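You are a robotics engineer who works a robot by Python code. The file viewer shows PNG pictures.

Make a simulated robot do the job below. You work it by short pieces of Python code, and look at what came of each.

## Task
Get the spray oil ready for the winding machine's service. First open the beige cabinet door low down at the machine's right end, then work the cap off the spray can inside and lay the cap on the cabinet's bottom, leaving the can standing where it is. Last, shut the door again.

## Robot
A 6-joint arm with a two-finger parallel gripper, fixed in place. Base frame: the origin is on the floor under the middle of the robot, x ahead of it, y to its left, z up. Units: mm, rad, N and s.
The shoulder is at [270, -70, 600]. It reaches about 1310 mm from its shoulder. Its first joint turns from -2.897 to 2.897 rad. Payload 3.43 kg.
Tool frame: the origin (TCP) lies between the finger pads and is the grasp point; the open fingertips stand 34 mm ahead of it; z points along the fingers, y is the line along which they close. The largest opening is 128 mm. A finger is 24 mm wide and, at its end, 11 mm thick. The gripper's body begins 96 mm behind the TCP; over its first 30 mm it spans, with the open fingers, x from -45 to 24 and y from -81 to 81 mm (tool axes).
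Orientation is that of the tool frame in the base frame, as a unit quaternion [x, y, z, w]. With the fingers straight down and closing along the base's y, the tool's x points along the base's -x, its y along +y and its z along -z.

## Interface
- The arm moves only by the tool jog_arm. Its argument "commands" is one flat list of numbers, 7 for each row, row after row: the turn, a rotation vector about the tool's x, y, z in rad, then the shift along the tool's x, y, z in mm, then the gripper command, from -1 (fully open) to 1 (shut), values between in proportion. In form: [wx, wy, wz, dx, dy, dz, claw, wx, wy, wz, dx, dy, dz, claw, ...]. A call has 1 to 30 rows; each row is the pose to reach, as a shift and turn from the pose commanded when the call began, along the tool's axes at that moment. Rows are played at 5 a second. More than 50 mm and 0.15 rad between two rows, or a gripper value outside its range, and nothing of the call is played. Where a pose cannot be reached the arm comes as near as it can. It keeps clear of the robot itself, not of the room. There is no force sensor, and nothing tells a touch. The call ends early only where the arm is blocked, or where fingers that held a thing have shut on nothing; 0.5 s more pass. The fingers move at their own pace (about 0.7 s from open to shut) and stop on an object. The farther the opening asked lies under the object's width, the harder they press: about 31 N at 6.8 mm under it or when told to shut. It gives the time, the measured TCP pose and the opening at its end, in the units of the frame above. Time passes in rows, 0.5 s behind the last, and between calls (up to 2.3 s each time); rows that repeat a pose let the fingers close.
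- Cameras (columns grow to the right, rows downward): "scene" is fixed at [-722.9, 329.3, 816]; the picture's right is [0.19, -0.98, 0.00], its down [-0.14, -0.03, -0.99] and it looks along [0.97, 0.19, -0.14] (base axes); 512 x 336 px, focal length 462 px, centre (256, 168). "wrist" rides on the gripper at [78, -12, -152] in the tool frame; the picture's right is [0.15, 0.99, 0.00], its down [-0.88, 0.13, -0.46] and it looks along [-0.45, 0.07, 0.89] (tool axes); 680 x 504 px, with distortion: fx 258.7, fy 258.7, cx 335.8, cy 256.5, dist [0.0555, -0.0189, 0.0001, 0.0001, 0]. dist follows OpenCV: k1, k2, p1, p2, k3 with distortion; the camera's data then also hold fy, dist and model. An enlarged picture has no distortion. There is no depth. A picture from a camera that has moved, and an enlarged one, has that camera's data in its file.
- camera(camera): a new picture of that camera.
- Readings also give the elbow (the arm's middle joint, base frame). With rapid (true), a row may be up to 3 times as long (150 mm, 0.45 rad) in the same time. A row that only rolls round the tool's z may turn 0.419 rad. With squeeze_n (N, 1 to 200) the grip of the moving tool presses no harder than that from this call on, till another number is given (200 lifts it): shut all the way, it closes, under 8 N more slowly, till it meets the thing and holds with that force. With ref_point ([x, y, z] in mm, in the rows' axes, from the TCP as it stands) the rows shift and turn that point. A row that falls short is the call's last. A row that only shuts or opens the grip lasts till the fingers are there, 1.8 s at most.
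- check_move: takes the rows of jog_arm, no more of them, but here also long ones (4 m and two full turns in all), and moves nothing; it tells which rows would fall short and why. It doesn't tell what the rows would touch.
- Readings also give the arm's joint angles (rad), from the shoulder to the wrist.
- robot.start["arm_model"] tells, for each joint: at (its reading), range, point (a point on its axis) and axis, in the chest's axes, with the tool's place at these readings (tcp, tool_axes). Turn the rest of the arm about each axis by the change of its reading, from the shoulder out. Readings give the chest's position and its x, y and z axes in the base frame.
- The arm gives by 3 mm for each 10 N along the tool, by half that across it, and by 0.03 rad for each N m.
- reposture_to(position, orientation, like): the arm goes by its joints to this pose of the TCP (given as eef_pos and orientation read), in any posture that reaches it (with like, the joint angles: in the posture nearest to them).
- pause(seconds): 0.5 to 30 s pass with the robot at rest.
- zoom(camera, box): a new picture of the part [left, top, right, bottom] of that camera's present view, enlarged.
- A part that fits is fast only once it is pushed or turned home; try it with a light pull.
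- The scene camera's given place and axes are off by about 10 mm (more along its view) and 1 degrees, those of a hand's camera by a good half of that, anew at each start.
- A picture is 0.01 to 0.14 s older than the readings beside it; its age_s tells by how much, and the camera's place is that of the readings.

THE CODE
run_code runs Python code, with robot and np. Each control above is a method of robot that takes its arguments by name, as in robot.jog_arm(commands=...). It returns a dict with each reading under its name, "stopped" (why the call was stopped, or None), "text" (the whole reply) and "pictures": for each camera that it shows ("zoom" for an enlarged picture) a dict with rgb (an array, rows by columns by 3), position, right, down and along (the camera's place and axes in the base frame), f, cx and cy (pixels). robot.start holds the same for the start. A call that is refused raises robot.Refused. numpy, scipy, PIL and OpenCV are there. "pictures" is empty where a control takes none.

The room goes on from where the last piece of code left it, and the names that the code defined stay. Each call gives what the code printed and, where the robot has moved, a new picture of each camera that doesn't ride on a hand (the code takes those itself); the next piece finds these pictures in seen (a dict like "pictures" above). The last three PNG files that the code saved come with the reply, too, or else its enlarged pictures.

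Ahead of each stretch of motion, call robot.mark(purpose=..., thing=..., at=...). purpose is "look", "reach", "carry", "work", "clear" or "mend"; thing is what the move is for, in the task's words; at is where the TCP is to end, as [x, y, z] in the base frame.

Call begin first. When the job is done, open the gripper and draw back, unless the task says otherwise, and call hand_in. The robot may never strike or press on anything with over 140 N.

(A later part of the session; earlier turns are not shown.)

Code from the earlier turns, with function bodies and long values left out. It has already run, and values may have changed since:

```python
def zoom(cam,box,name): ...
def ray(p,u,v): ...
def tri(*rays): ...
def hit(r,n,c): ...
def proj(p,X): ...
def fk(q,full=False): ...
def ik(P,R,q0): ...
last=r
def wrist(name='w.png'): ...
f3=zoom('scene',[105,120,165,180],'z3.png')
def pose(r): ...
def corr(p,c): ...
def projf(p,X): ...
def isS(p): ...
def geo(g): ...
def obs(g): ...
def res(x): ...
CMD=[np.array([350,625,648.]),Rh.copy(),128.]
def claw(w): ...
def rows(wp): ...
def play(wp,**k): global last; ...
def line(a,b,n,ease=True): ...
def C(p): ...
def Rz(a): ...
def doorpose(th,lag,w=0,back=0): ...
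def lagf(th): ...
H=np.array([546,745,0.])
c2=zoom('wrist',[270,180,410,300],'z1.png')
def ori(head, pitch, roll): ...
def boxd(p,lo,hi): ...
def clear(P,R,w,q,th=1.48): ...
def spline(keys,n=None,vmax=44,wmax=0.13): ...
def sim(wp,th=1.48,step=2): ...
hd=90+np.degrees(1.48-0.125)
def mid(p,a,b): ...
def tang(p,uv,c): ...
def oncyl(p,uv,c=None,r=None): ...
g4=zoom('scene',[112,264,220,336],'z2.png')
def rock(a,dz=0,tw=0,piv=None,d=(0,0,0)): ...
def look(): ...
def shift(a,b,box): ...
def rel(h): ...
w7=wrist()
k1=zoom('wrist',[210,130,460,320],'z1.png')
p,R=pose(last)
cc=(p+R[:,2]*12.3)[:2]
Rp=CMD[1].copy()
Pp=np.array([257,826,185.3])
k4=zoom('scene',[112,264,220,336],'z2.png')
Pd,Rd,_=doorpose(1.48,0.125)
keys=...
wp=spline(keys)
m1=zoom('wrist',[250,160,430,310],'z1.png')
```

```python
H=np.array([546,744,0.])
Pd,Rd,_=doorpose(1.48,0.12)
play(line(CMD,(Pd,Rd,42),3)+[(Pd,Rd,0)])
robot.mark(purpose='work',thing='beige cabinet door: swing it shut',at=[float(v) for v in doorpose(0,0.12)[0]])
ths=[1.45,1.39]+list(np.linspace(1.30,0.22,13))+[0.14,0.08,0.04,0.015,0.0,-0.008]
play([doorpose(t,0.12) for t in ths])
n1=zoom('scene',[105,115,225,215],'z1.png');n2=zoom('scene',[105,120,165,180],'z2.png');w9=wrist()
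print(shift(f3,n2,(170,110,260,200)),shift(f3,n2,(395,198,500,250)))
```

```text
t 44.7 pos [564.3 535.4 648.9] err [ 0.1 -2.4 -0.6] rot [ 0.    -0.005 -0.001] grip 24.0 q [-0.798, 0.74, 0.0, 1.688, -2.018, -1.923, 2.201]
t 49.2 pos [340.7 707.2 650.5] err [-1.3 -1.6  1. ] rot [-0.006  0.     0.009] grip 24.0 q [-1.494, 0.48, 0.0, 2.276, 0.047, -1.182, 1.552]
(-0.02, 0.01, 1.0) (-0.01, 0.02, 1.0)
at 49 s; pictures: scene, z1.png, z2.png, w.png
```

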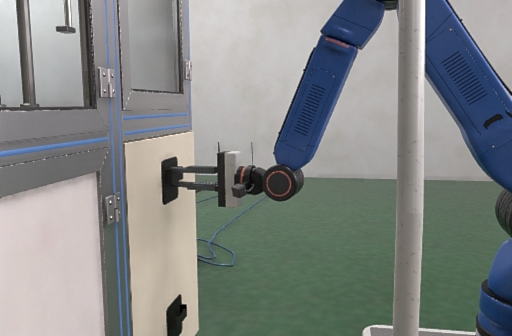

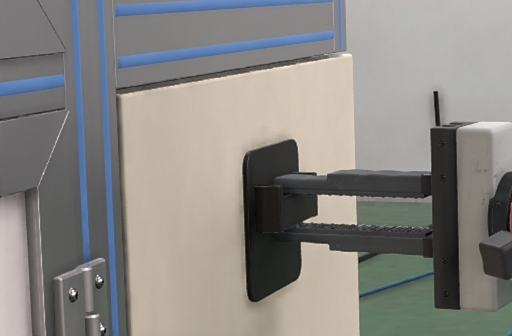

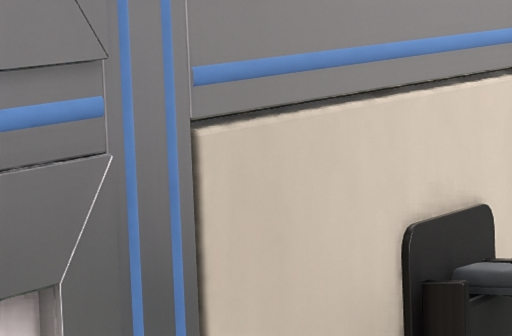

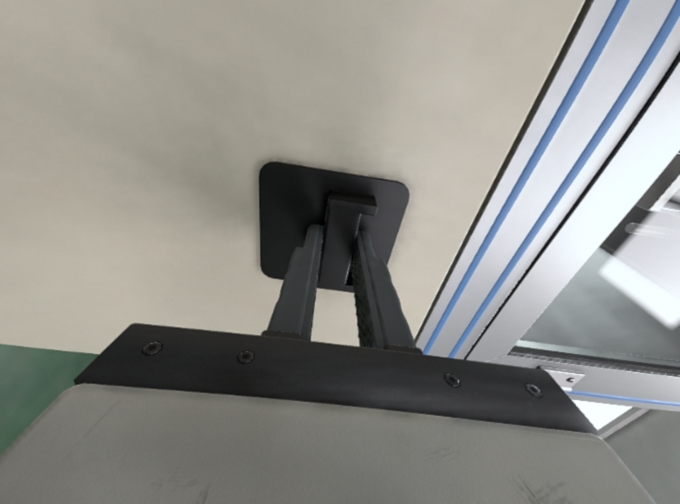

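```python
Pe=CMD[0]-CMD[1][:,2]*115
robot.mark(purpose='clear',thing='handle of the shut cabinet door',at=[float(v) for v in Pe])
play([(CMD[0],CMD[1],55)]+line((CMD[0],CMD[1],55),(Pe,CMD[1],128),5))
n3=zoom('scene',[105,120,165,180],'z2.png')
print(shift(f3,n3,(170,110,260,200)),shift(f3,n3,(395,198,500,250)))
```

```text
t 51.3 pos [328.3 595.3 648.1] err [ 0.9  0.6 -1.4] rot [-0.001  0.006  0.001] grip 128.0 q [-1.51, 0.384, 0.0, 2.517, 0.068, -1.328, 1.559]
(0.03, 0.0, 1.0) (0.01, 0.01, 1.0)
at 51 s; pictures: scene, z2.png
```

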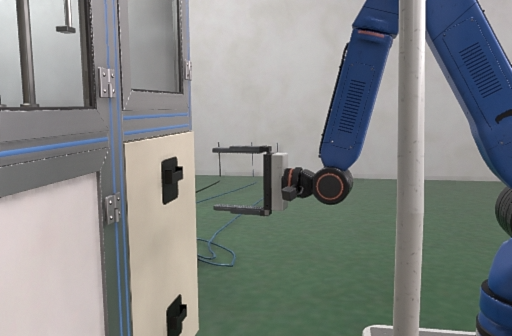

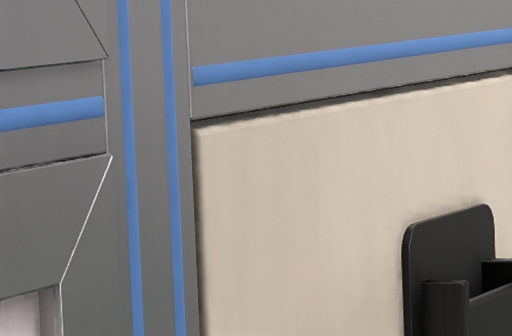

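Request:
hand_in()

```text
Handed in.
```

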